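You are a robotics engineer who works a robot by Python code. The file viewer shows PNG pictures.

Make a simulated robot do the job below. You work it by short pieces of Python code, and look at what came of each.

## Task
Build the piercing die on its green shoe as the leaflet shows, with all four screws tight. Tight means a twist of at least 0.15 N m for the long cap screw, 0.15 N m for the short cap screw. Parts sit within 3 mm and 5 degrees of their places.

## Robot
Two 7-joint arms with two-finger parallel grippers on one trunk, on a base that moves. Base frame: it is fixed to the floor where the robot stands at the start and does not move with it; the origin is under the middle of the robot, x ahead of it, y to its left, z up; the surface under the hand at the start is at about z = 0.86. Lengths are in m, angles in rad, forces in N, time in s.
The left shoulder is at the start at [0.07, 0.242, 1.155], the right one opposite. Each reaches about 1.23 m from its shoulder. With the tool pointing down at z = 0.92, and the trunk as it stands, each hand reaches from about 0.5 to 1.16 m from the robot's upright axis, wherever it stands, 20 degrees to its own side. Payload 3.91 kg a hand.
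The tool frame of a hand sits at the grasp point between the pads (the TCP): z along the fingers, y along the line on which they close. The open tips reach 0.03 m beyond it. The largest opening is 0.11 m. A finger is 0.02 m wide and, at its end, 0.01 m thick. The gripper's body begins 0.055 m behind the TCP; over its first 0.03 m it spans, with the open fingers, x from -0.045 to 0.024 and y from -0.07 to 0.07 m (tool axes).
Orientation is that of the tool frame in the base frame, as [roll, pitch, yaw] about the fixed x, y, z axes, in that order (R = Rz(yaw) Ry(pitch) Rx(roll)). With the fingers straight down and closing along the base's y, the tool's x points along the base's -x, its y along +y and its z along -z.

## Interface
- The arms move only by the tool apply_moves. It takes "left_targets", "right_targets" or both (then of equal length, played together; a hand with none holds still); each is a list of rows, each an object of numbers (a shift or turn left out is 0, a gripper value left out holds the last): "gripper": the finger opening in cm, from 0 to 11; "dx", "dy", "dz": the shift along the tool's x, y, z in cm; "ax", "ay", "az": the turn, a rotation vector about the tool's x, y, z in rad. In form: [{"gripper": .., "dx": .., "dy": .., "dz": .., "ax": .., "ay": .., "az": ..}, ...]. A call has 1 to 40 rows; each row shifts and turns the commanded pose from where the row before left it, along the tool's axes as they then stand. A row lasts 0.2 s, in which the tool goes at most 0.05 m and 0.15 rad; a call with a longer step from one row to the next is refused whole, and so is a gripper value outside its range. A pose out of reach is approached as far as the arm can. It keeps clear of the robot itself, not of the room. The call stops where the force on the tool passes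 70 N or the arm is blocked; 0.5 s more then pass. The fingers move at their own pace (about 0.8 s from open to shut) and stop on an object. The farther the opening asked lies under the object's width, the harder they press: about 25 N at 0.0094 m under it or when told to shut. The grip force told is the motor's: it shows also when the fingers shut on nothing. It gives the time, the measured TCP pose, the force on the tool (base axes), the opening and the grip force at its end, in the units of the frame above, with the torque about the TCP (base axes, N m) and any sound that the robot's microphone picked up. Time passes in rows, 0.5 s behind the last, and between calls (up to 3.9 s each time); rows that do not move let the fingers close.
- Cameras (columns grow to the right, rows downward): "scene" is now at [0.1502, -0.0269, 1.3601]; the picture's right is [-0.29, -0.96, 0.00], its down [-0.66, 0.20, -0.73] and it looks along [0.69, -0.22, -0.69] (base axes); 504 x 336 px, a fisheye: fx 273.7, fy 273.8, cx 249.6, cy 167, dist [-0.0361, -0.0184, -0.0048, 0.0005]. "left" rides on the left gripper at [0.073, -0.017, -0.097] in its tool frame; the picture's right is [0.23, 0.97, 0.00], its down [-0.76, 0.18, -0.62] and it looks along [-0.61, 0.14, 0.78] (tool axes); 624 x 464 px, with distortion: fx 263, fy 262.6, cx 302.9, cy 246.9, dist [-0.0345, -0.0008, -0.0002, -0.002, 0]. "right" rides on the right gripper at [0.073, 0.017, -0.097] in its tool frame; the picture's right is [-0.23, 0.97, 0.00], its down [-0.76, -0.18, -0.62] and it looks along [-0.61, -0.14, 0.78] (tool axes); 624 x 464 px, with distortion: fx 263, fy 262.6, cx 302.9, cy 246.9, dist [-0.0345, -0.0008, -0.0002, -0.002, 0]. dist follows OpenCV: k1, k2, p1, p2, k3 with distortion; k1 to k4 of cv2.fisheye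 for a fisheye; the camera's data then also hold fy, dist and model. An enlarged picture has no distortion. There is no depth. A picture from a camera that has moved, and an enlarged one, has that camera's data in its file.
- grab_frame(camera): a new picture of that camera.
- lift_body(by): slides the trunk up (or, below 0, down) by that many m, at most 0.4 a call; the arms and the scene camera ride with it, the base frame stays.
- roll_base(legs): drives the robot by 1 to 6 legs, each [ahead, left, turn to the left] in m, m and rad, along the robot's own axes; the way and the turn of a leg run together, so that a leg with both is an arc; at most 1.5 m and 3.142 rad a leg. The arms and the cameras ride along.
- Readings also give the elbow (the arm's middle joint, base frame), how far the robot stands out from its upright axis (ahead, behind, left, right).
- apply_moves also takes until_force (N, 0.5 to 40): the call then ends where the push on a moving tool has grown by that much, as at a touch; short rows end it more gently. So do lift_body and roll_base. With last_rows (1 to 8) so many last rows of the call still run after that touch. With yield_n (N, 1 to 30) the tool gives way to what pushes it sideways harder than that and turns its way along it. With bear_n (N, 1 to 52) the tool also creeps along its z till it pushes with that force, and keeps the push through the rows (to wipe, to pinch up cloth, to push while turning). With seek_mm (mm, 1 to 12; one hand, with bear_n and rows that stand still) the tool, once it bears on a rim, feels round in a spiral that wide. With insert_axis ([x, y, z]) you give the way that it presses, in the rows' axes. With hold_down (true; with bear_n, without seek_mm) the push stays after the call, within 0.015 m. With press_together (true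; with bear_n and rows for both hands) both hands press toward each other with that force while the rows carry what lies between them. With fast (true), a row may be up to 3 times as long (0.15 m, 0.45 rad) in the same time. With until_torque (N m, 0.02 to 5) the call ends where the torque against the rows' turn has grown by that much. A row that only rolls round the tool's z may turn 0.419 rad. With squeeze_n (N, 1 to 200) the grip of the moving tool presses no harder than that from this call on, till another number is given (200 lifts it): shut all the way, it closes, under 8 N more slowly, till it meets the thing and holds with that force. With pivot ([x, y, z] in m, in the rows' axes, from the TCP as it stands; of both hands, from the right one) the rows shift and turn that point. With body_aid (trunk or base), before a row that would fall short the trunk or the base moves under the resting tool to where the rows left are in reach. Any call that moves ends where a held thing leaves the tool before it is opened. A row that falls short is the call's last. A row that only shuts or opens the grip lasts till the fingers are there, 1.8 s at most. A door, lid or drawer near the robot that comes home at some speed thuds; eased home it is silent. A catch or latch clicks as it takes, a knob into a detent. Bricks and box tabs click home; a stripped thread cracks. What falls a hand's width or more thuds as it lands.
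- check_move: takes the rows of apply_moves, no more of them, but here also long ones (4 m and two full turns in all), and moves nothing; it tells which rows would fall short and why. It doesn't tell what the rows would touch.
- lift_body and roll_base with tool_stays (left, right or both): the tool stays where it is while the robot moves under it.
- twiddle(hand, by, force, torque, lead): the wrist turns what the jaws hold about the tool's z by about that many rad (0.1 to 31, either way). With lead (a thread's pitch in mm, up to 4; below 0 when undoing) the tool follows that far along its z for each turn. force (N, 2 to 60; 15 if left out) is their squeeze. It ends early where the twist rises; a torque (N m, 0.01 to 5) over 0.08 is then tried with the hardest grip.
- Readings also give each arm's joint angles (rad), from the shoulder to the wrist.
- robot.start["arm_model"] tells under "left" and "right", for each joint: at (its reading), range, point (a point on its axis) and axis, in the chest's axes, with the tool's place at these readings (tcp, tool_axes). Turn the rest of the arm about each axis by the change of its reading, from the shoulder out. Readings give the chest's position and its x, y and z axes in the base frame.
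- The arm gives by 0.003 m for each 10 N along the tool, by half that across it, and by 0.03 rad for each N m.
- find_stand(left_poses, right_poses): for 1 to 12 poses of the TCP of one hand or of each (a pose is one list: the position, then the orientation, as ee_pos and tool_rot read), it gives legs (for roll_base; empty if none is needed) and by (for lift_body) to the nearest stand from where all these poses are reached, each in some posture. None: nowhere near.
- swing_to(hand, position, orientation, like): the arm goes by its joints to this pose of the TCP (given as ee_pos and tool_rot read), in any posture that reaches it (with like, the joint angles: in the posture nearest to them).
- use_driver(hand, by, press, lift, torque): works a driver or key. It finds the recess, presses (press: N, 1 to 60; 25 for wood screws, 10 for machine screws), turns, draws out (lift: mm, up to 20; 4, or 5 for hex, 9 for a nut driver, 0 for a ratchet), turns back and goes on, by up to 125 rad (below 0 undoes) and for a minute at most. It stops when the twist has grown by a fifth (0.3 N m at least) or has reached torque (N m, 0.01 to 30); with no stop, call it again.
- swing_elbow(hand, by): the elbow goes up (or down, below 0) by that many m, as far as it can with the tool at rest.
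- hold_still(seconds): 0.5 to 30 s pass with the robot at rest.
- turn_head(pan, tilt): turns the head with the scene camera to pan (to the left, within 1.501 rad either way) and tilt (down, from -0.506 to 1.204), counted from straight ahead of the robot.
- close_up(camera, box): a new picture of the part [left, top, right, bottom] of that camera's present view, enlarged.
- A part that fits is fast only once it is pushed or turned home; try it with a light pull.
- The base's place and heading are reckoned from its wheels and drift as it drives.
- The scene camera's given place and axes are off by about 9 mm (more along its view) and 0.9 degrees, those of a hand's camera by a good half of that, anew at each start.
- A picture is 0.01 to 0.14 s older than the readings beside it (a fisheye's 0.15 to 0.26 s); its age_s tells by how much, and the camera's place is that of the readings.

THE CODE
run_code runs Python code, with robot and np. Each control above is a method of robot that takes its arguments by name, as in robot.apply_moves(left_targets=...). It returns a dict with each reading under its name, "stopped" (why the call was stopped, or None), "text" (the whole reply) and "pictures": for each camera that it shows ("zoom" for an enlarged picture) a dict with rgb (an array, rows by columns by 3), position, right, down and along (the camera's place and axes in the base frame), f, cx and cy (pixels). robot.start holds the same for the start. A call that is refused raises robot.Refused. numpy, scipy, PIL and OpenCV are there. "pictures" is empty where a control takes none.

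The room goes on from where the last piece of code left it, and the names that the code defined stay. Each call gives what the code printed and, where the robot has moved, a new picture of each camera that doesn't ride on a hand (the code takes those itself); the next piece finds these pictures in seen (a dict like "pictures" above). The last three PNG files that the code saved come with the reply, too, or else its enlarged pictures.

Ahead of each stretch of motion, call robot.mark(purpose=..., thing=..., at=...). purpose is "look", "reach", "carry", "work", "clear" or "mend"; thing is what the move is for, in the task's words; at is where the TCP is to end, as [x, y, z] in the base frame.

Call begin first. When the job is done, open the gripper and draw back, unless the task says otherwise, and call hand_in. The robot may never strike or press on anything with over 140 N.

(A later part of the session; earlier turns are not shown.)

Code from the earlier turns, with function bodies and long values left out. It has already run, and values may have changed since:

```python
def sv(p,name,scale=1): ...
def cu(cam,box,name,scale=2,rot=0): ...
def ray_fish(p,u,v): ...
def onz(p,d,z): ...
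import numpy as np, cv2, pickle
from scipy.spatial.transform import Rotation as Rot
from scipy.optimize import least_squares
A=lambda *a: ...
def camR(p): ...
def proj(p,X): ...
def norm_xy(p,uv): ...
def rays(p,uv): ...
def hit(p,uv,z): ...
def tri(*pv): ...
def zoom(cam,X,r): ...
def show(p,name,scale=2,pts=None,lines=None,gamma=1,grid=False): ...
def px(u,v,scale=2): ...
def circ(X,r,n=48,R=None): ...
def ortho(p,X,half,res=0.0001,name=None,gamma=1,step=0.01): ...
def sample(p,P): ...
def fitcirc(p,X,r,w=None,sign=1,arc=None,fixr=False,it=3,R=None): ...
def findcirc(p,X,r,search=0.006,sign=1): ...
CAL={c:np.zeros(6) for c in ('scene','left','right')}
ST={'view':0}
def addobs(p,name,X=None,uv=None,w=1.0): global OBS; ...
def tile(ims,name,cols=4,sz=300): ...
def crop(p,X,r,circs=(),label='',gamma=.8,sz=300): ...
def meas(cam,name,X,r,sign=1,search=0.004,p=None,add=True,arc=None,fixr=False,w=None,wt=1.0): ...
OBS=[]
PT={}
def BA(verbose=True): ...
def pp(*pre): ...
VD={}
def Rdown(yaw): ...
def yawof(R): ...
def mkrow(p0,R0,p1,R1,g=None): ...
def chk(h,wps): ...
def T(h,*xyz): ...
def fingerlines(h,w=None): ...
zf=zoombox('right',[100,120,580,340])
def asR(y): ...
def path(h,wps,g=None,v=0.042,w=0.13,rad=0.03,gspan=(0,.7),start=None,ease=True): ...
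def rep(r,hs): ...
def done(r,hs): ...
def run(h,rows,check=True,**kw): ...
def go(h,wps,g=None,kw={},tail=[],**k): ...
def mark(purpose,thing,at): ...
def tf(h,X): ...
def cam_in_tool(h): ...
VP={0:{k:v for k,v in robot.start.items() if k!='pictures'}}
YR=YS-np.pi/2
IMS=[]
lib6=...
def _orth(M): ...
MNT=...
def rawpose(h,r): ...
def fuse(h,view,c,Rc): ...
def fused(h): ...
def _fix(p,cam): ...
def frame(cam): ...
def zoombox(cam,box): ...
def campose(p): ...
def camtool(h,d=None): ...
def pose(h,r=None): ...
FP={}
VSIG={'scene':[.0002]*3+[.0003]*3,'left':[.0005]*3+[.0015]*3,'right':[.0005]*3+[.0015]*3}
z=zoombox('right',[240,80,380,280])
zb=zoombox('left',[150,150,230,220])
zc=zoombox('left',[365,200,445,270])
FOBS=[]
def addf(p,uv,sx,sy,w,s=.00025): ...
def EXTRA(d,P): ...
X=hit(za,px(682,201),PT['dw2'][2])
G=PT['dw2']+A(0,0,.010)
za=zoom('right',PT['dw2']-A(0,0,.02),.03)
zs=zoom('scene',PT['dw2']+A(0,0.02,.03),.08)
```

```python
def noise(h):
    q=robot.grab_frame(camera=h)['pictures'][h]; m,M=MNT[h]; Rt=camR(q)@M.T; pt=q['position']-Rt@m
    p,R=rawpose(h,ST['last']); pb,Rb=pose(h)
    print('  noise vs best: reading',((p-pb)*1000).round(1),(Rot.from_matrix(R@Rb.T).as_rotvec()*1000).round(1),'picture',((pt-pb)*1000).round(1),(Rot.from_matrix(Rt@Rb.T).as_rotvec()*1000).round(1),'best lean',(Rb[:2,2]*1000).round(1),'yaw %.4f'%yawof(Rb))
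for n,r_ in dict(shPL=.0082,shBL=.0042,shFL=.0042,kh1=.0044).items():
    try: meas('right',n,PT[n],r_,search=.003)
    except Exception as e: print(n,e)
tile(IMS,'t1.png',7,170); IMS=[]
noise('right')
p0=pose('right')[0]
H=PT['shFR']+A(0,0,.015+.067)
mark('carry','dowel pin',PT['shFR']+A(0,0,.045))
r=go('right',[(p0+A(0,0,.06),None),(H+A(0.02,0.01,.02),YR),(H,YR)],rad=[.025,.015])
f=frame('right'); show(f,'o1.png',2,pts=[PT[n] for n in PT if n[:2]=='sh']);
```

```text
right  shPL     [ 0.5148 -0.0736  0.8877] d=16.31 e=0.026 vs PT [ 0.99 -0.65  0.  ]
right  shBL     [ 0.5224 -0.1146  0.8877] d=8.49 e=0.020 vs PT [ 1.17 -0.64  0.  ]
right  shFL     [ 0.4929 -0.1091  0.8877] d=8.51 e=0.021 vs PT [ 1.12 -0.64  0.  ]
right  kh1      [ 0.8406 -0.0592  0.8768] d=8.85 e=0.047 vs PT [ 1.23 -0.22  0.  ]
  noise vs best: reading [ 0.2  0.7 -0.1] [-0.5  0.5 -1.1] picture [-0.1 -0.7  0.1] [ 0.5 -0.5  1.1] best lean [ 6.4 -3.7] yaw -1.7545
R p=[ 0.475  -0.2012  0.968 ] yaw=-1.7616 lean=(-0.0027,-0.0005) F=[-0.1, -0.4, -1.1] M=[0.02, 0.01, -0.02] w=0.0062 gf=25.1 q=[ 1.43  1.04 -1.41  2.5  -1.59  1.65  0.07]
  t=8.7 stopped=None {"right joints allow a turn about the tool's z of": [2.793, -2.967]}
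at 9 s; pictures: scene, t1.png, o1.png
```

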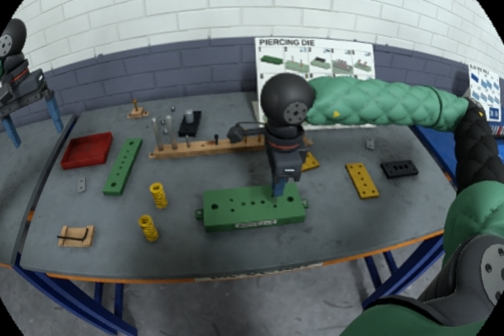

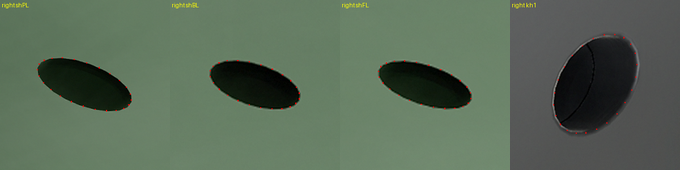

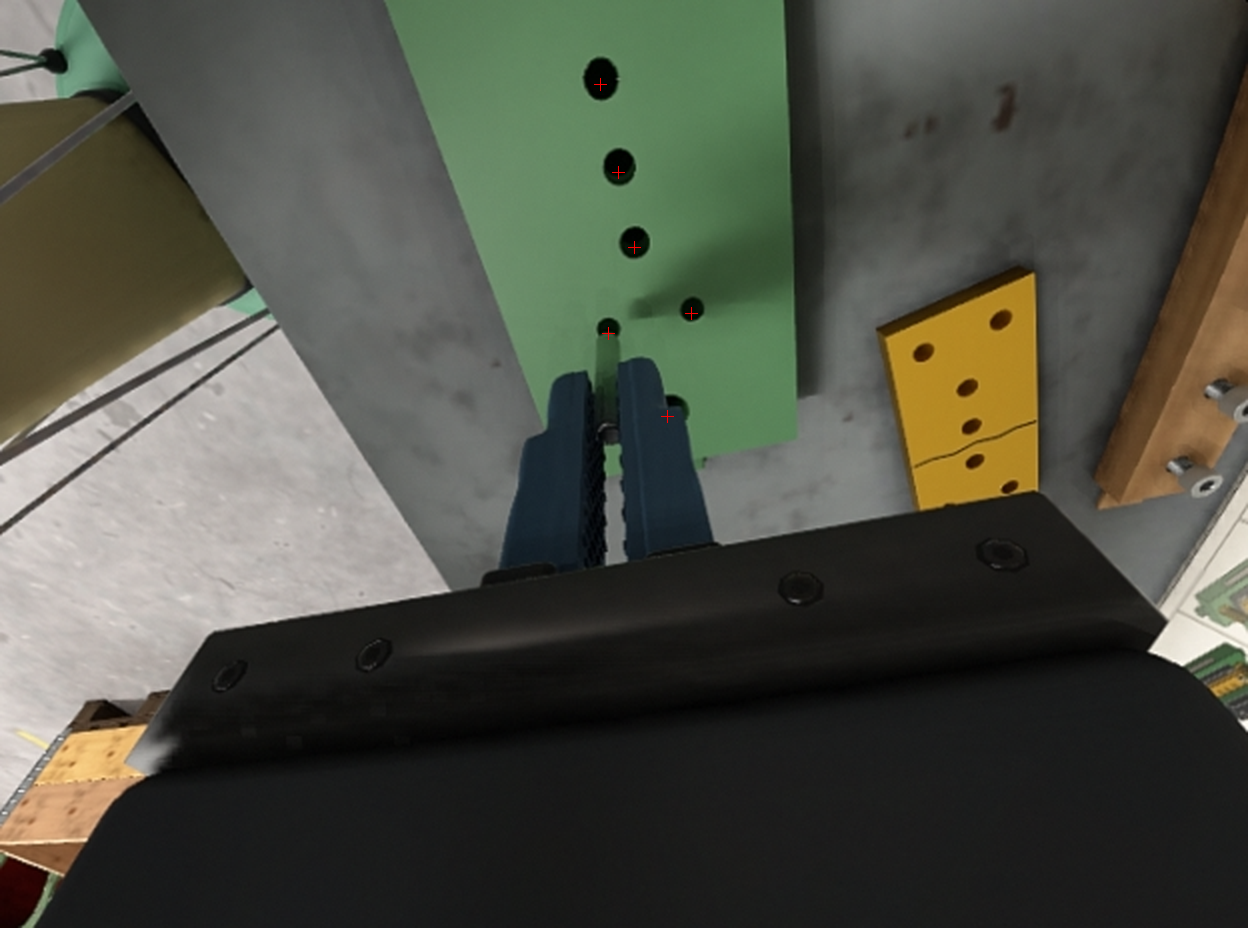

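```python
RAD=dict(shPL=.0082,shPR=.0082,shBL=.0042,shFL=.0042,shBR=.0042,shFR=.0042,shC1=.0049,shC2=.0049,shC3=.0049,ck1=.0042,ck2=.0042,ck3=.0044,ck4=.0044,ck5=.0044,ck6=.0042,ck7=.0042,kh1=.0044,tp1=.0084,tp7=.0084,tp2=.0044,tp6=.0044,tp4=.0044,st1=.0042,st2=.0042,st6=.0042,st7=.0042,st3=.0044,st4=.0044,st5=.0044,sL1=.0044,sL2=.0044,sR1=.0044,sR2=.0044)
def many(cam,names,search=.003):
    for n in names.split():
        try: meas(cam,n,PT[n],RAD[n],search=search)
        except Exception as e: print(n,'ERR',e)
many('right','shC1 shC2 shC3 shBR ck6 ck7 ck5 ck4 ck3')
many('scene','shPL shBL shFL shC1 tp1 tp7 st7 st1 sL1',.002)
tile(IMS,'t1.png',9,130); IMS=[]
BA(); pp('sh','dw'); noise('right')
def cyl(h,x,y,z0,z1,r):
    p,R=pose(h); return [circ(p+R@A(x,y,z0),r,R=R),circ(p+R@A(x,y,z1),r,R=R)]
print('hole in tool',tf('right',PT['shFR']))
za=zoom('right',T('right',0,0,.05),.03); show(za,'o1.png',2,lines=cyl('right',0,0,.010,.064,.004)+[circ(PT['shFR'],.0042)],gamma=.6)
zs=zoom('scene',T('right',0,0,.06),.04); show(zs,'o2.png',2,lines=cyl('right',0,0,.010,.064,.004)+[circ(PT['shFR'],.0042)],gamma=.7);
```

```text
right  shC1     [ 0.5024 -0.1359  0.8877] d=9.86 e=0.016 vs PT [0.75 0.92 0.  ]
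right  shC2     [ 0.4984 -0.1574  0.8877] d=9.85 e=0.016 vs PT [0.78 0.96 0.  ]
right  shC3     [ 0.4944 -0.1789  0.8877] d=9.87 e=0.014 vs PT [0.8  0.99 0.  ]
right  shBR     [ 0.5043 -0.2072  0.8877] d=8.49 e=0.013 vs PT [0.78 1.03 0.  ]
right  ck6      [ 0.6156 -0.2682  0.8688] d=8.54 e=0.015 vs PT [0.52 1.01 0.  ]
right  ck7      [ 0.5856 -0.2702  0.8688] d=8.51 e=0.016 vs PT [0.42 1.1  0.  ]
right  ck5      [ 0.6023 -0.2951  0.8688] d=8.92 e=0.017 vs PT [0.54 1.06 0.  ]
right  ck4      [ 0.6038 -0.3172  0.8688] d=8.94 e=0.018 vs PT [0.53 1.   0.  ]
right  ck3      [ 0.6052 -0.3391  0.8688] d=8.92 e=0.018 vs PT [0.48 1.05 0.  ]
scene  shPL     [ 0.5137 -0.0728  0.8877] d=16.18 e=0.038 vs PT [-0.11  0.18  0.  ]
scene  shBL     [ 0.5212 -0.1138  0.8877] d=8.33 e=0.051 vs PT [-0.11  0.21  0.  ]
scene  shFL     [ 0.4918 -0.1082  0.8877] d=8.31 e=0.067 vs PT [-0.04  0.25  0.  ]
scene  shC1     [ 0.5017 -0.1366  0.8877] d=9.70 e=0.060 vs PT [-0.02  0.23  0.  ]
scene  tp1      [0.6689 0.1763 0.8764] d=16.55 e=0.064 vs PT [-0.05  0.06  0.  ]
scene  tp7      [0.8343 0.1235 0.8764] d=16.52 e=0.097 vs PT [-0.16  0.14  0.  ]
scene  st7      [ 0.4481 -0.4465  0.8688] d=8.40 e=0.067 vs PT [-0.04  0.13  0.  ]
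scene  st1      [ 0.5357 -0.4956  0.8688] d=8.26 e=0.095 vs PT [-0.19  0.16  0.  ]
scene  sL1      [0.6976 0.2888 0.8661] d=8.60 e=0.114 vs PT [-0.17  0.09  0.  ]
scene mm [  1.01   2.98 -13.6 ] mrad [-11.68  21.08   9.81] sd [0.94 0.94 0.73 1.29 1.27 1.05]
left mm [-0.28 -0.38  2.54] mrad [ 1.01  6.37 -9.53] sd [0.33 0.36 0.36 2.2  1.72 1.42]
right mm [-1.29  4.55 -0.34] mrad [-8.69  2.01  9.76] sd [0.23 0.28 0.54 1.4  1.3  1.49]
cost 51.0 n 139 rms mm 0.15 worst [('scene', 0, 'hL2', np.float64(0.9)), ('left', 0, 'hL1', np.float64(0.65)), ('scene', 0, 'po1', np.float64(0.62)), ('scene', 0, 'hL1', np.float64(0.43)), ('scene', 0, 'kh1', np.float64(0.41))]
dw1     [ 0.7521 -0.051   0.9192] [0.37 0.34 0.65]
dw2     [ 0.7446 -0.0913  0.9192] [0.35 0.35 0.65]
shBL    [ 0.5218 -0.1137  0.8874] [0.37 0.38 0.63]
shBR    [ 0.504  -0.2079  0.8874] [0.39 0.42 0.63]
shC1    [ 0.5023 -0.1365  0.8874] [0.37 0.4  0.63]
shC2    [ 0.4982 -0.1581  0.8874] [0.38 0.41 0.63]
shC3    [ 0.4941 -0.1796  0.8874] [0.38 0.42 0.63]
shFL    [ 0.4924 -0.1082  0.8874] [0.4  0.4  0.63]
shFR    [ 0.4745 -0.2024  0.8874] [0.44 0.48 0.63]
shPL    [ 0.5144 -0.0727  0.8874] [0.39 0.38 0.63]
shPR    [ 0.4819 -0.2435  0.8874] [0.46 0.5  0.63]
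  noise vs best: reading [ 0.1  0.7 -0.6] [-0.9  0.1 -0.2] picture [0.4 0.5 0.3] [ 1.8 -0.8 -0.5] best lean [-2.7  0.4] yaw -1.7614
hole in tool [-0.0006 -0.0001  0.0812]
at 9 s; pictures: t1.png, o1.png, o2.png
```

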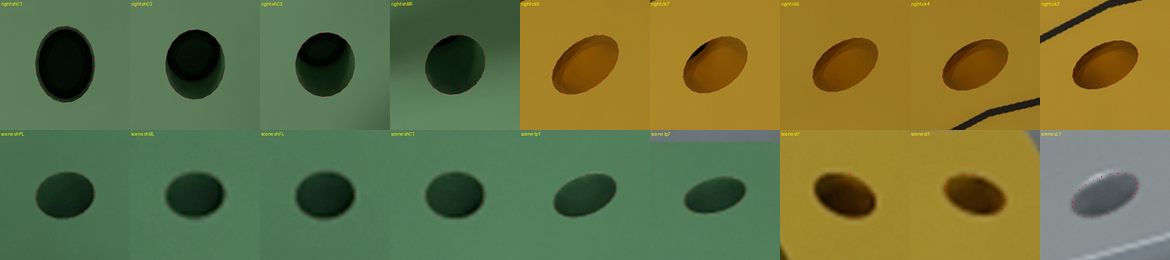

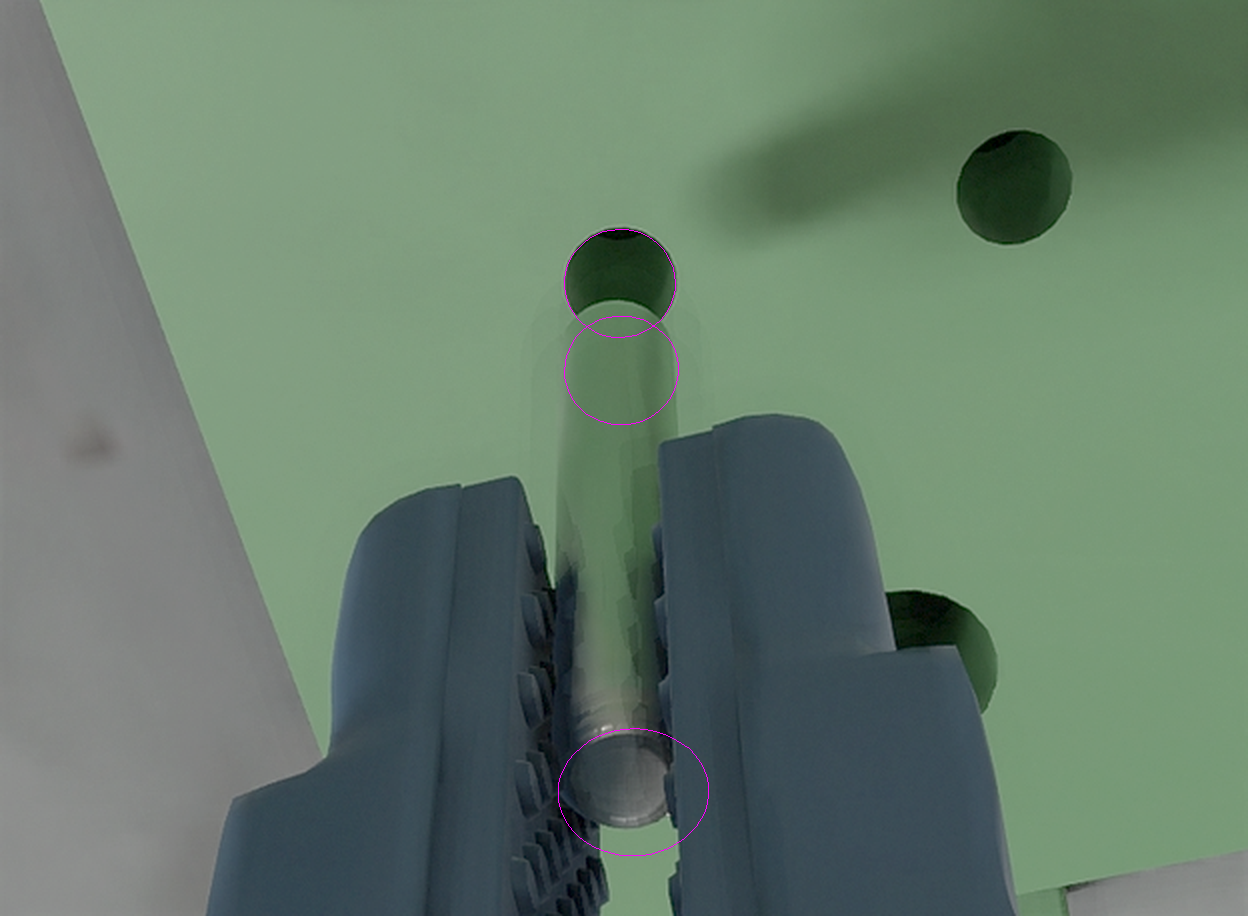

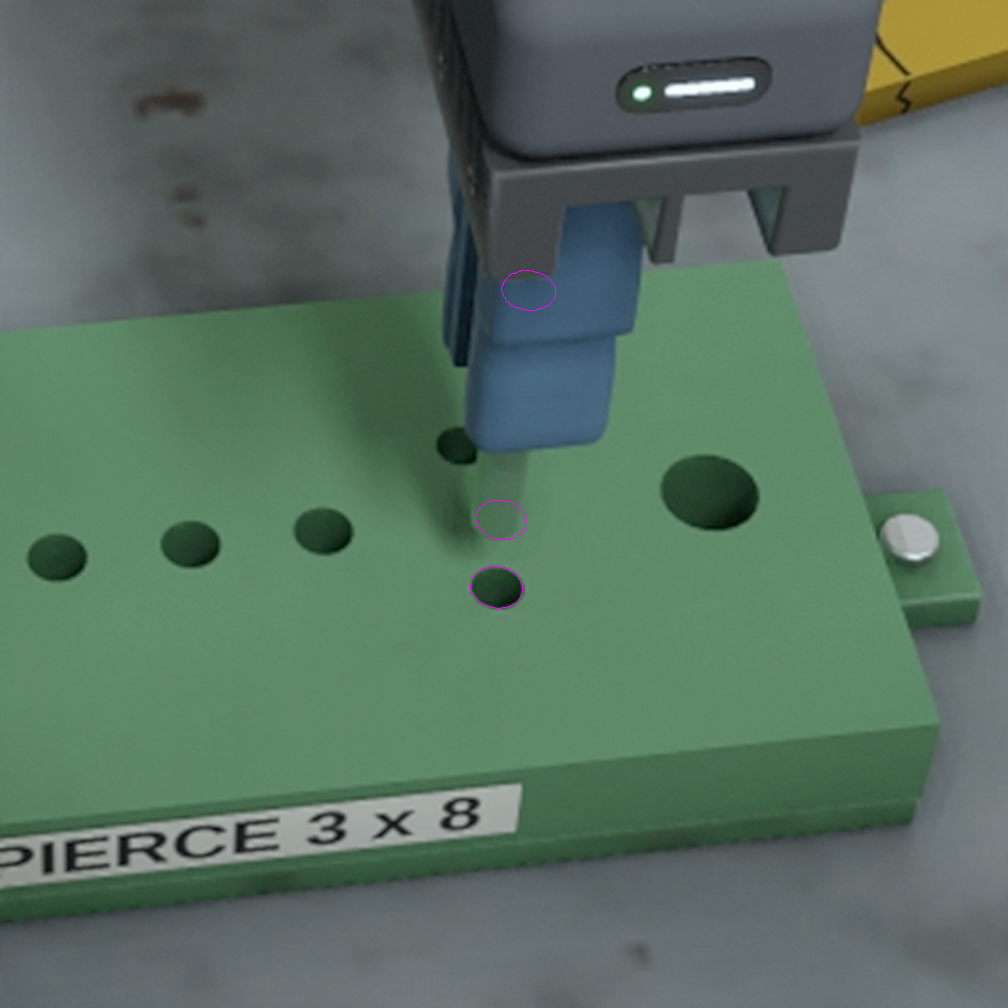

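```python
print(ST['view'], ST['last']['t'])
q=robot.grab_frame(camera='right'); print(q['text'][:200], q['pictures']['right']['position'])
print(pose('right')[0], tf('right',PT['shFR']))
def hit_tool(p,uv,z):
    m,M=camtool(p['cam']); x=norm_xy(p,uv)[0]; d=M@A(x[0],x[1],1); return m+d*(z-m[2])/d[2]
za=zoom('right',T('right',0,0,.05),.022)
show(za,'o1.png',2,lines=cyl('right',.0004,-.0003,.0115,.066,.004)+[circ(PT['shFR'],.0042)],gamma=.6)
zs=zoom('scene',T('right',0,0,.065),.02)
a=zs['rgb'].astype(float); a=np.clip((a-np.percentile(a,20))*3+60,0,255); zs2=dict(zs); zs2['rgb']=a
show(zs2,'o2.png',2,lines=cyl('right',.0004,-.0003,.0115,.066,.004)+[circ(PT['shFR'],.0042)]);
```

```text
3 8.7
taken [ 0.5057 -0.1331  1.0658]
[ 0.4749 -0.2019  0.9686] [-0.0006 -0.0001  0.0812]
at 9 s; pictures: o1.png, o2.png
```

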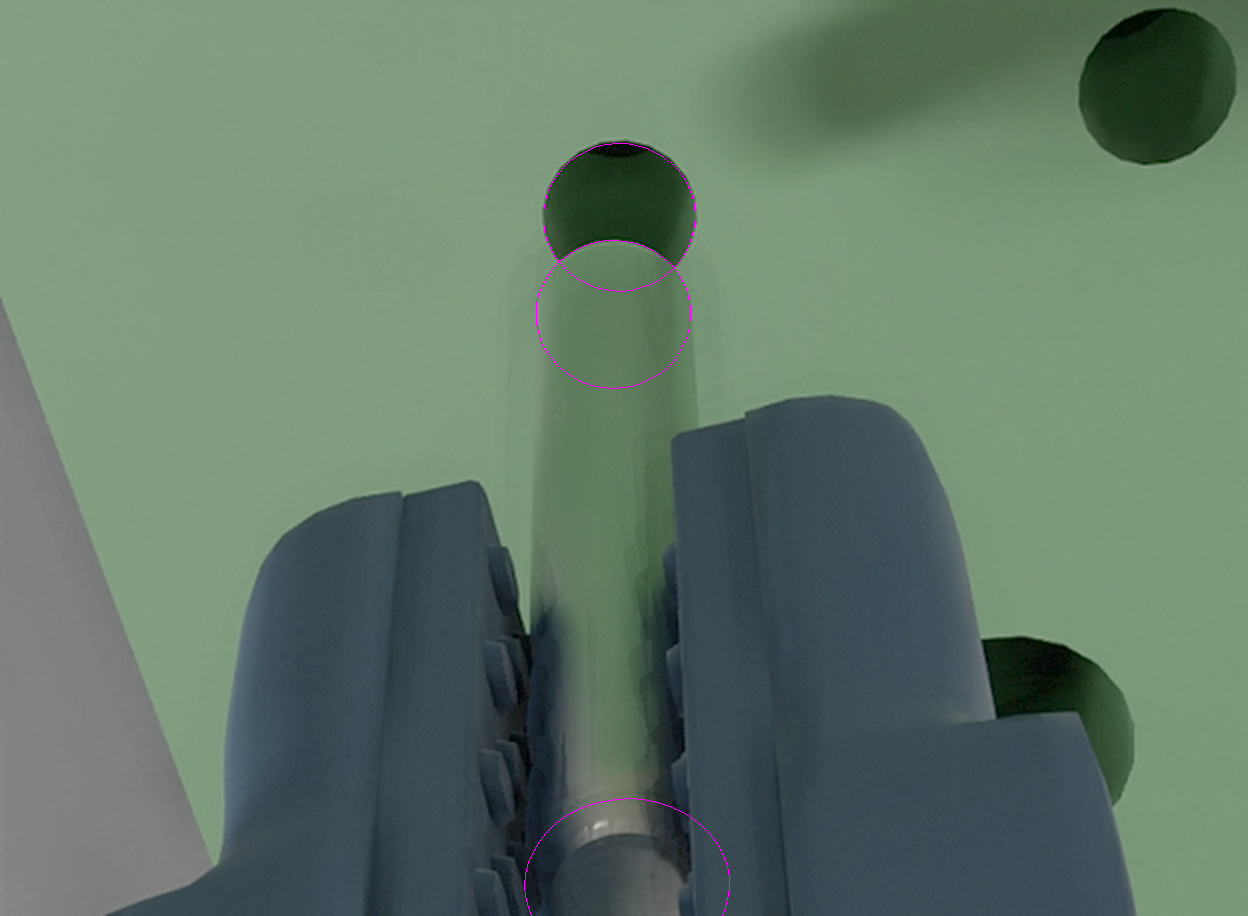

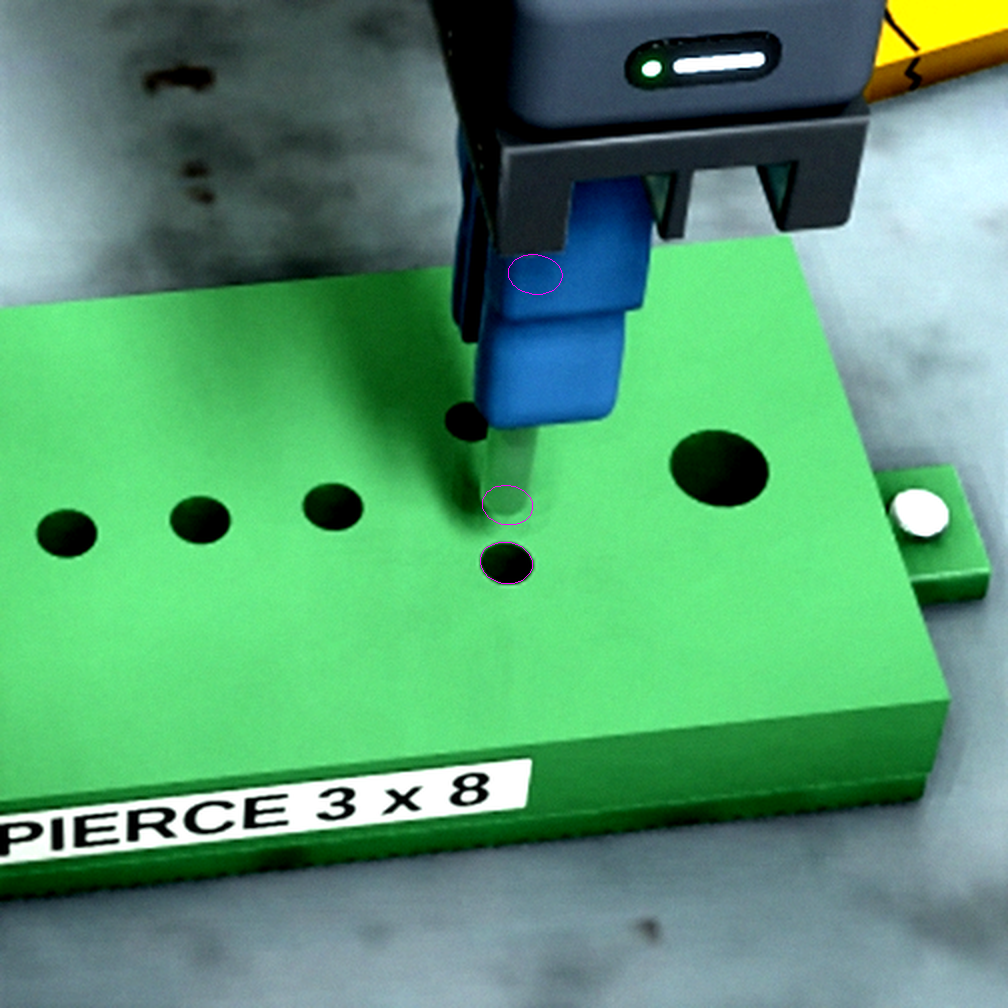

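```python
def descend(h,dxy,depth,F=6,az=0,step=.005,first=2,tilt=(0,0),**kw):
    n=int(np.ceil(depth/step)); rows=[]
    for i in range(n):
        r=dict(dz=depth/n*100)
        if i<first: r.update(dx=dxy[0]*100/first,dy=dxy[1]*100/first,az=az/first,ax=tilt[0]/first,ay=tilt[1]/first)
        rows.append({k:float(v) for k,v in r.items()})
    return run(h,rows,until_force=F,**kw)
mark('carry','dowel pin',PT['shFR']+A(0,0,.048))
r=descend('right',(-.0008,.0001),.042,F=6,first=1)
print('tip depth',PT['shFR'][2]-(pose('right')[0][2]-.0675))
za=zoom('right',T('right',0,0,.04),.025); show(za,'o1.png',1.5,gamma=.6);
```

```text
R p=[ 0.4736 -0.202   0.9514] yaw=-1.7616 lean=(-0.0025,0.0005) F=[-0.4, -0.8, 0.8] M=[0.07, -0.01, 0.0] w=0.0062 gf=25.2 q=[ 1.4   1.05 -1.42  2.5  -1.63  1.64  0.07]
  t=10.3 stopped=stopped in row 5 (right hand): the force on the tool changed by as much as was asked; the commanded pose now lies on the row's line, as far along as the tool got {"right joints allow a turn about the tool's z of": [2.967, -2.967], 'stopped in row 5 (right hand)': "the force on the tool changed by as much as was asked; the commanded pose now lies on the row's line, as far along as the tool got"}
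tip depth 0.0031877929457170273
at 10 s; pictures: scene, o1.png
```

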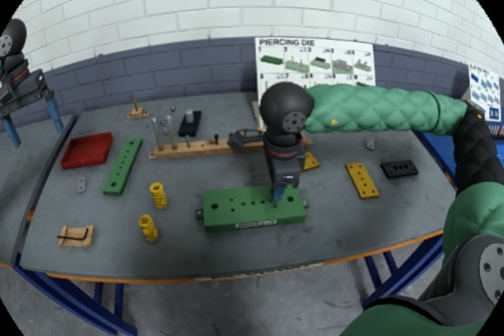

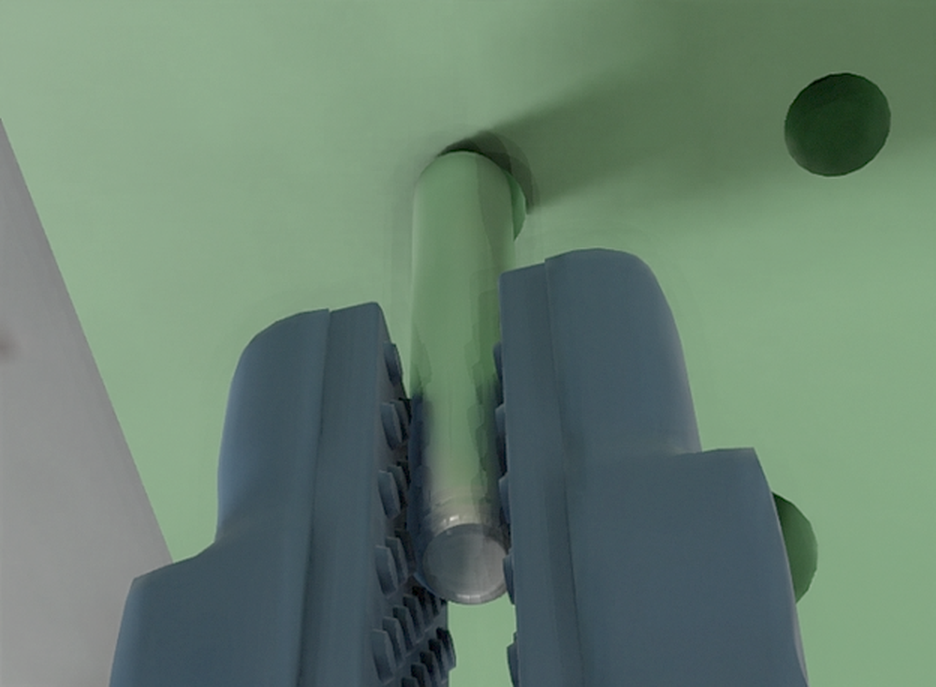

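```python
lib7=r'''
def pnp(cam,verbose=True):
    """correct this view's camera pose against the fixed map"""
    v=ST['view']; O=[o for o in OBS if o['cam']==cam and o['view']==v]
    if not O: print('no obs'); return
    X=np.array([PT[o['name']] for o in O]); D0=np.array([np.r_[o['xy'],1] for o in O]); D0/=np.linalg.norm(D0,axis=1)[:,None]
    W=np.array([o['w'] for o in O])/.0005; P0,R0=O[0]['pos'],O[0]['R']
    def res(x,full=False):
        d=CAL[cam]+x; Y=(X-(P0+R0@d[:3]))@(R0@Rot.from_rotvec(d[3:]).as_matrix()); n=np.linalg.norm(Y,axis=1); E=Y/n[:,None]-D0
        if full: return np.linalg.norm(E,axis=1)*n*1000
        e=(E*W[:,None]).ravel(); return np.r_[np.sign(e)*np.sqrt(8*(np.sqrt(1+e*e/4)-1)),x/np.array(VSIG[cam])]
    o=least_squares(res,np.zeros(6),x_scale=1e-3); VD[(cam,v)]=o.x
    if verbose: print('pnp',cam,(o.x*1000).round(2),'res mm',dict(zip([q['name'] for q in O],res(o.x,True).round(2).tolist())))
def loc(cam,names,search=.003,name='t1.png'):
    many(cam,names,search); pnp(cam)
    if name and IMS: tile(IMS,name,8,150)
    IMS.clear()
'''
open('/workdir/lib7.py','w').write(lib7); exec(lib7)
loc('right','shC1 shC2 shC3 shBR ck6 ck7 ck4'); noise('right')
print(pose('right')[0],'hole in tool',tf('right',PT['shFR']))
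za=zoom('right',T('right',0,0,.04),.025); show(za,'o1.png',2,gamma=.6,lines=cyl('right',.0004,-.0003,.0115,.064,.004)+[circ(PT['shFR'],.0042)])
print(hit_tool(za,px(465*2/1.5,563*2/1.5),.008))
```

```text
right  shC1     [ 0.5017 -0.1368  0.8874] d=9.83 e=0.015 vs PT [-0.57 -0.33  0.  ]
right  shC2     [ 0.4976 -0.1583  0.8874] d=9.83 e=0.017 vs PT [-0.54 -0.25  0.  ]
right  shC3     [ 0.4936 -0.1798  0.8874] d=9.84 e=0.016 vs PT [-0.51 -0.14  0.  ]
right  shBR     [ 0.5035 -0.2079  0.8874] d=8.46 e=0.015 vs PT [-0.52  0.04  0.  ]
right  ck6      [ 0.6143 -0.2685  0.869 ] d=8.48 e=0.013 vs PT [-0.96  0.44  0.  ]
right  ck7      [ 0.5845 -0.2705  0.869 ] d=8.48 e=0.015 vs PT [-0.81  0.36  0.  ]
right  ck4      [ 0.6025 -0.3172  0.869 ] d=8.87 e=0.016 vs PT [-0.92  0.66  0.  ]
pnp right [ 0.22  0.01 -0.83 -0.01  0.26  1.34] res mm {'shC1': 0.03, 'shC2': 0.03, 'shC3': 0.02, 'shBR': 0.04, 'ck6': 0.04, 'ck7': 0.02, 'ck4': 0.04}
  noise vs best: reading [-0.7 -0.1 -1. ] [-2.1  1.5 -0.3] picture [-0.1 -0.4 -0.5] [3.  0.4 2. ] best lean [-1.   2.6] yaw -1.7613
[ 0.4743 -0.2019  0.9524] hole in tool [-0.0006  0.0004  0.065 ]
[ 0.0022 -0.0002  0.008 ]
at 10 s; pictures: t1.png, o1.png
```

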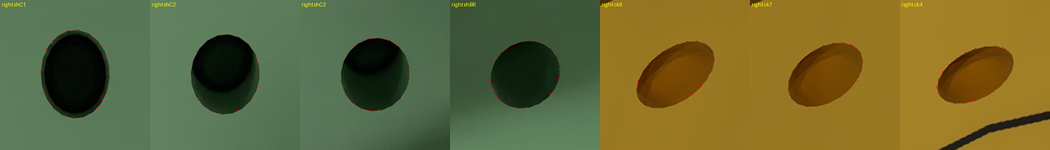

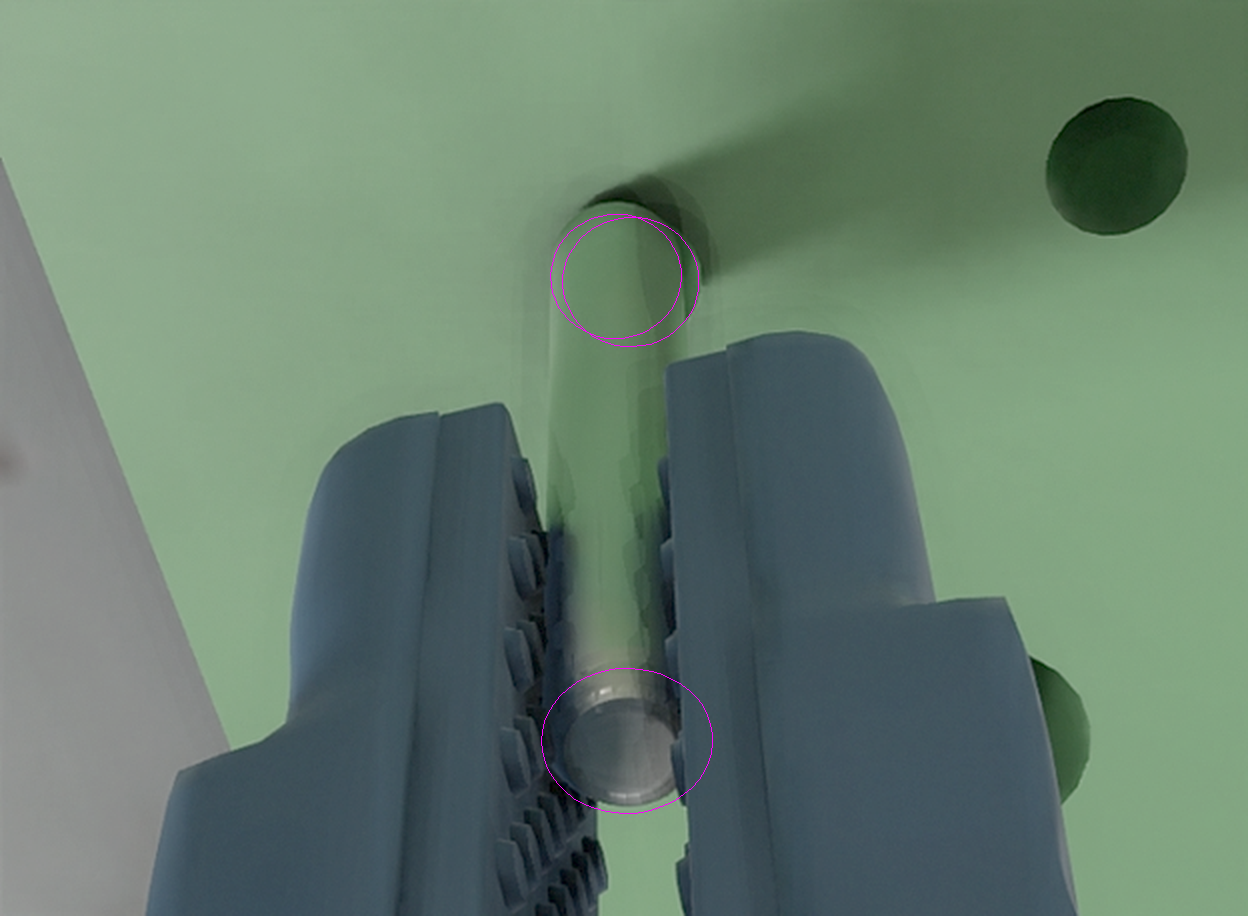

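```python
mark('carry','dowel pin',PT['shFR']+A(0,0,.046))
rows=[dict(dx=-.11,dy=.07,dz=-.05),dict(dz=.1),dict(dz=.2)]+[dict(dz=.45)]*5
r=run('right',rows,until_force=6)
loc('right','shC1 shC2 shC3 shBR ck6 ck7',name=None); noise('right')
print(pose('right')[0],'hole in tool',tf('right',PT['shFR']))
za=zoom('right',T('right',0,0,.035),.025); show(za,'o1.png',1.5,gamma=.6,lines=[circ(PT['shFR'],.0042)]);
```

```text
R p=[ 0.474  -0.204   0.9325] yaw=-1.7616 lean=(-0.0025,0.0005) F=[-0.2, -0.3, 1.4] M=[0.07, 0.02, -0.03] w=0.0062 gf=24.8 q=[ 1.36  1.05 -1.44  2.5  -1.68  1.62  0.06]
  t=12.5 stopped=stopped in row 8 (right hand): the force on the tool changed by as much as was asked; the commanded pose now lies on the row's line, as far along as the tool got {"right joints allow a turn about the tool's z of": [2.967, -2.967], 'stopped in row 8 (right hand)': "the force on the tool changed by as much as was asked; the commanded pose now lies on the row's line, as far along as the tool got"}
right  shC1     [ 0.5018 -0.1373  0.8874] d=9.90 e=0.017 vs PT [-0.44 -0.76  0.  ]
right  shC2     [ 0.4977 -0.1589  0.8874] d=9.91 e=0.017 vs PT [-0.47 -0.81  0.  ]
right  shC3     [ 0.4936 -0.1805  0.8874] d=9.91 e=0.015 vs PT [-0.52 -0.84  0.  ]
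right  shBR     [ 0.5035 -0.2088  0.8874] d=8.53 e=0.012 vs PT [-0.49 -0.92  0.  ]
right  ck6      [ 0.6151 -0.2702  0.869 ] d=8.56 e=0.013 vs PT [-0.16 -1.23  0.  ]
right  ck7      [ 0.585  -0.2721  0.869 ] d=8.55 e=0.015 vs PT [-0.28 -1.28  0.  ]
pnp right [ 0.18 -0.73 -0.19  1.25 -0.07 -0.79] res mm {'shC1': 0.01, 'shC2': 0.02, 'shC3': 0.03, 'shBR': 0.02, 'ck6': 0.03, 'ck7': 0.05}
  noise vs best: reading [-0.8 -0.1 -0.1] [-3.   0.  -0.1] picture [-0.2 -1.   0.8] [ 0.3  0.  -1. ] best lean [-2.5  3.5] yaw -1.7615
[ 0.4748 -0.2039  0.9326] hole in tool [ 0.0012 -0.0004  0.0452]
at 13 s; pictures: scene, o1.png
```

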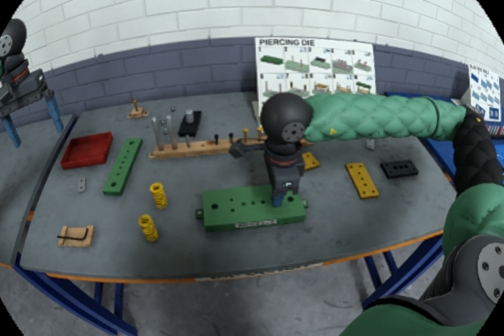

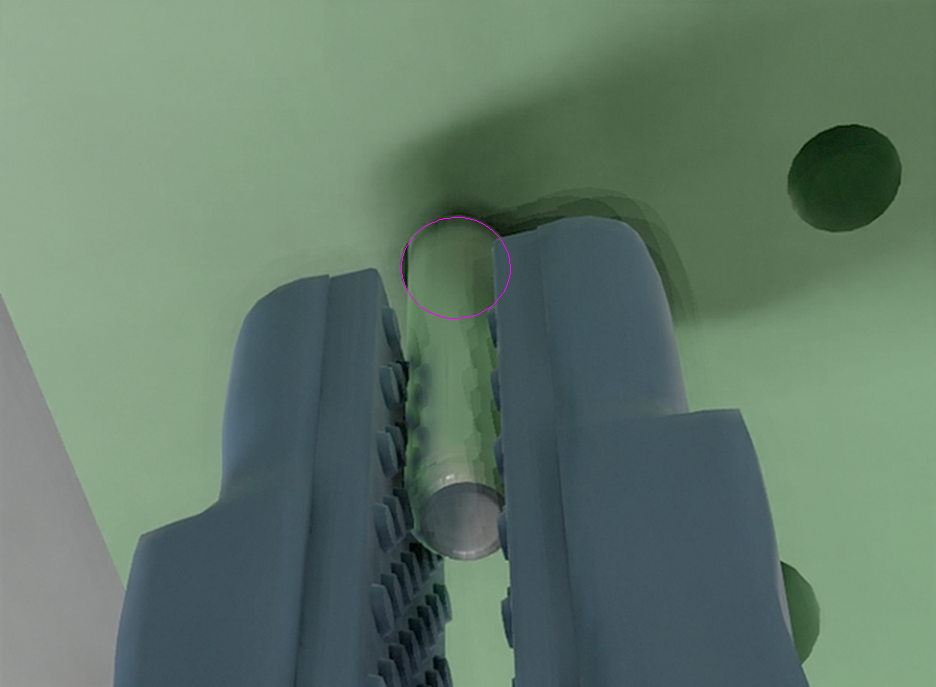

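```python
p0=pose('right')[0]
mark('clear','dowel pin',p0+A(0,0,.04))
G=PT['dw1']+A(0,0,.011)
rows=[{'gripper':2.6}]+path('right',[(p0+A(0,0,.05),None),(G+A(0,0,.05),YR),(G,YR)],rad=[.022,.022])
mark('reach','dowel pin',G)
r=run('right',rows)
loc('right','shPL shBL shFL shC1 kh1',name='t1.png'); noise('right')
print('dowel in tool',tf('right',PT['dw1']))
za=zoom('right',T('right',0,0,.025),.03); show(za,'o1.png',2,gamma=.6,lines=fingerlines('right')+[circ(PT['dw1'],.003)]);
```

```text
R p=[ 0.7526 -0.0484  0.9304] yaw=-1.7556 lean=(-0.0008,-0.0009) F=[0.6, -0.2, -0.2] M=[0.0, 0.0, 0.04] w=0.0254 gf=0.0 q=[ 1.43  0.58 -1.46  1.82 -1.68  1.63 -0.16]
  t=15.8 stopped=None {"right joints allow a turn about the tool's z of": [3.142, -2.793]}
right  shPL     [ 0.516  -0.0712  0.8874] d=16.22 e=0.025 vs PT [1.62 1.46 0.  ]
right  shBL     [ 0.5195 -0.115   0.8874] d=5.41 e=0.274 vs PT [-2.37 -1.3   0.  ]
right  shFL     [ 0.4942 -0.1064  0.8874] d=8.40 e=0.047 vs PT [1.75 1.76 0.  ]
right  shC1     [ 0.5021 -0.1341  0.8874] d=9.95 e=0.347 vs PT [-0.2   2.44  0.  ]
right  kh1      [ 0.8398 -0.058   0.8771] d=9.02 e=0.081 vs PT [-0.06  1.01  0.  ]
pnp right [ 0.27  0.79  0.17 -0.73  0.28 -0.92] res mm {'shPL': 0.26, 'shBL': 2.19, 'shFL': 0.23, 'shC1': 1.33, 'kh1': 0.03}
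  noise vs best: reading [ 0.3  1.5 -0.4] [-0.4 -0.4 -2. ] picture [-0.1  0.2 -0.5] [ 1.4 -0.9  0.2] best lean [-1.2 -0.5] yaw -1.7536
dowel in tool [-0.0011 -0.      0.0115]
at 16 s; pictures: scene, t1.png, o1.png
```

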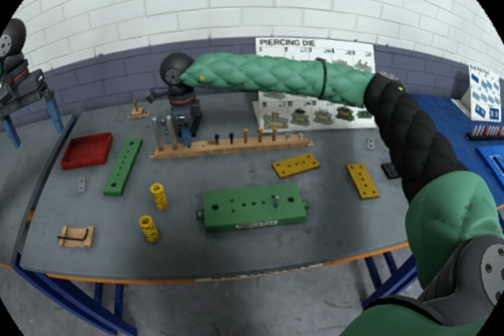

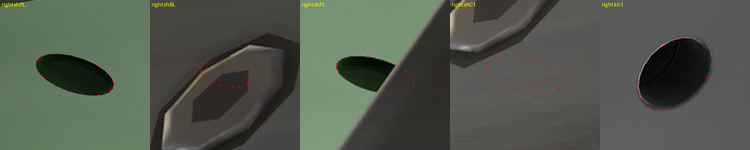

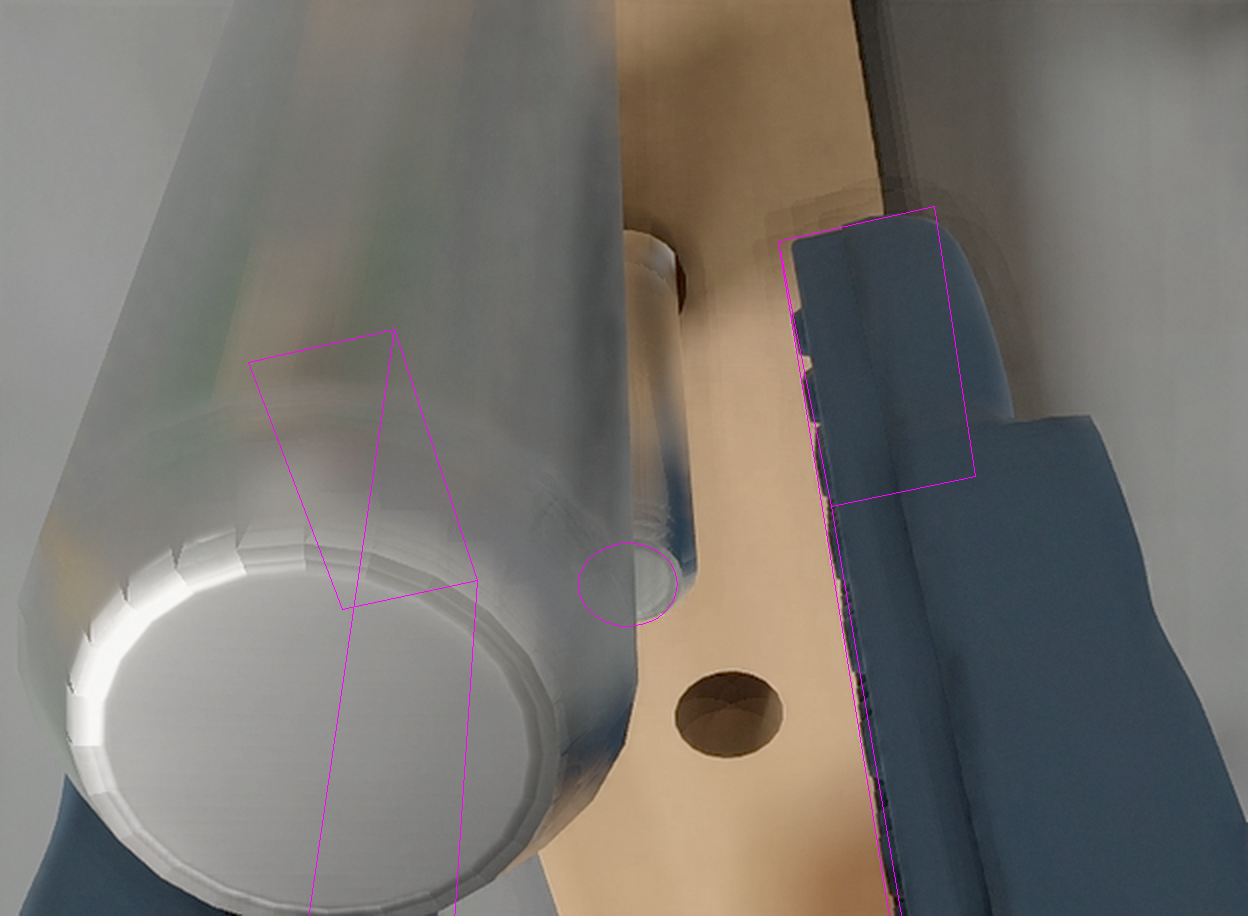

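```python
OBS[:]=[o for o in OBS if not(o['view']==ST['view'] and o['name'] in('shBL','shC1','shFL'))]
def many(cam,names,search=.003):
    for n in names.split():
        try:
            p=zoom(cam,PT[n],max(0.02,2.5*RAD[n]+search))
            X2,r2,e=fitcirc(p,findcirc(p,PT[n],RAD[n],search,1),RAD[n])
            ok=e<(.13 if cam=='scene' else .06) and abs(r2/RAD[n]-1)<.035
            IMS.append(crop(p,X2,2.2*RAD[n],[circ(X2,r2,24)],n+('' if ok else ' REJ')))
            print('  %s%s d=%.2f e=%.3f'%(n,'' if ok else ' REJ',r2*2000,e),((X2-PT[n])*1000).round(2)[:2],end=';')
            if ok: addobs(p,n,X2)
        except Exception as ex: print('  ',n,'unseen',end=';')
    print()
pnp('right'); tip=tf('right',PT['dw1'])+A(0,0,.055); tip[1]=0; print(tip)
def tcp_for(X,off,yaw): return np.array(X)-asR(yaw)@np.array(off)
p0=pose('right')[0]
H=tcp_for(PT['shBL']+A(0,0,.005),tip,YR)
mark('carry','dowel pin',H-A(0,0,.025))
r=run('right',[{'gripper':0}]+path('right',[(p0+A(0,0,.055),None),(H+A(0,0,.035),YR),(H,YR)],rad=[.02,.02]))
loc('right','shPL shFL shC1 shC2 shC3 ck6 ck7'); noise('right')
print('hole in tool',tf('right',PT['shBL']))
za=zoom('right',T('right',0,0,.04),.025); show(za,'o1.png',2,gamma=.6,lines=cyl('right',tip[0],0,tip[2]-.055,tip[2],.004)+[circ(PT['shBL'],.0042)]);
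```

```text
pnp right [ 0.18  0.74  0.   -1.38  0.18 -0.61] res mm {'shPL': 0.05, 'kh1': 0.01}
[-0.0012  0.      0.0667]
R p=[ 0.5216 -0.1118  0.9611] yaw=-1.7556 lean=(-0.0031,-0.0025) F=[0.8, 0.9, 0.3] M=[-0.03, 0.05, 0.0] w=0.0065 gf=24.8 q=[ 1.41  0.81 -1.42  2.37 -1.63  1.68  0.16]
  t=18.7 stopped=None {"right joints allow a turn about the tool's z of": [2.793, -3.142]}
  shPL d=16.58 e=0.027 [-0.15 -0.68];  shFL d=8.65 e=0.013 [-0.48 -1.21];  shC1 REJ d=5.91 e=0.256 [3.07 0.6 ];  shC2 REJ d=9.66 e=0.084 [-0.12 -2.06];  shC3 d=10.02 e=0.042 [-0.52 -2.3 ];  ck6 REJ d=8.75 e=0.301 [-2.65  3.3 ];  ck7 REJ d=9.39 e=0.357 [-1.67 -0.34];
pnp right [-0.25 -1.01  1.27  2.44 -0.49 -0.12] res mm {'shPL': 0.11, 'shFL': 0.04, 'shC3': 0.18}
  noise vs best: reading [-0.1  0.4  1.8] [-3.5  0.7 -1.2] picture [ 0.6 -1.1  1.8] [-1.4  0.4  1.7] best lean [-2.4  1. ] yaw -1.7544
hole in tool [-0.0015  0.0006  0.0719]
at 19 s; pictures: scene, t1.png, o1.png
```

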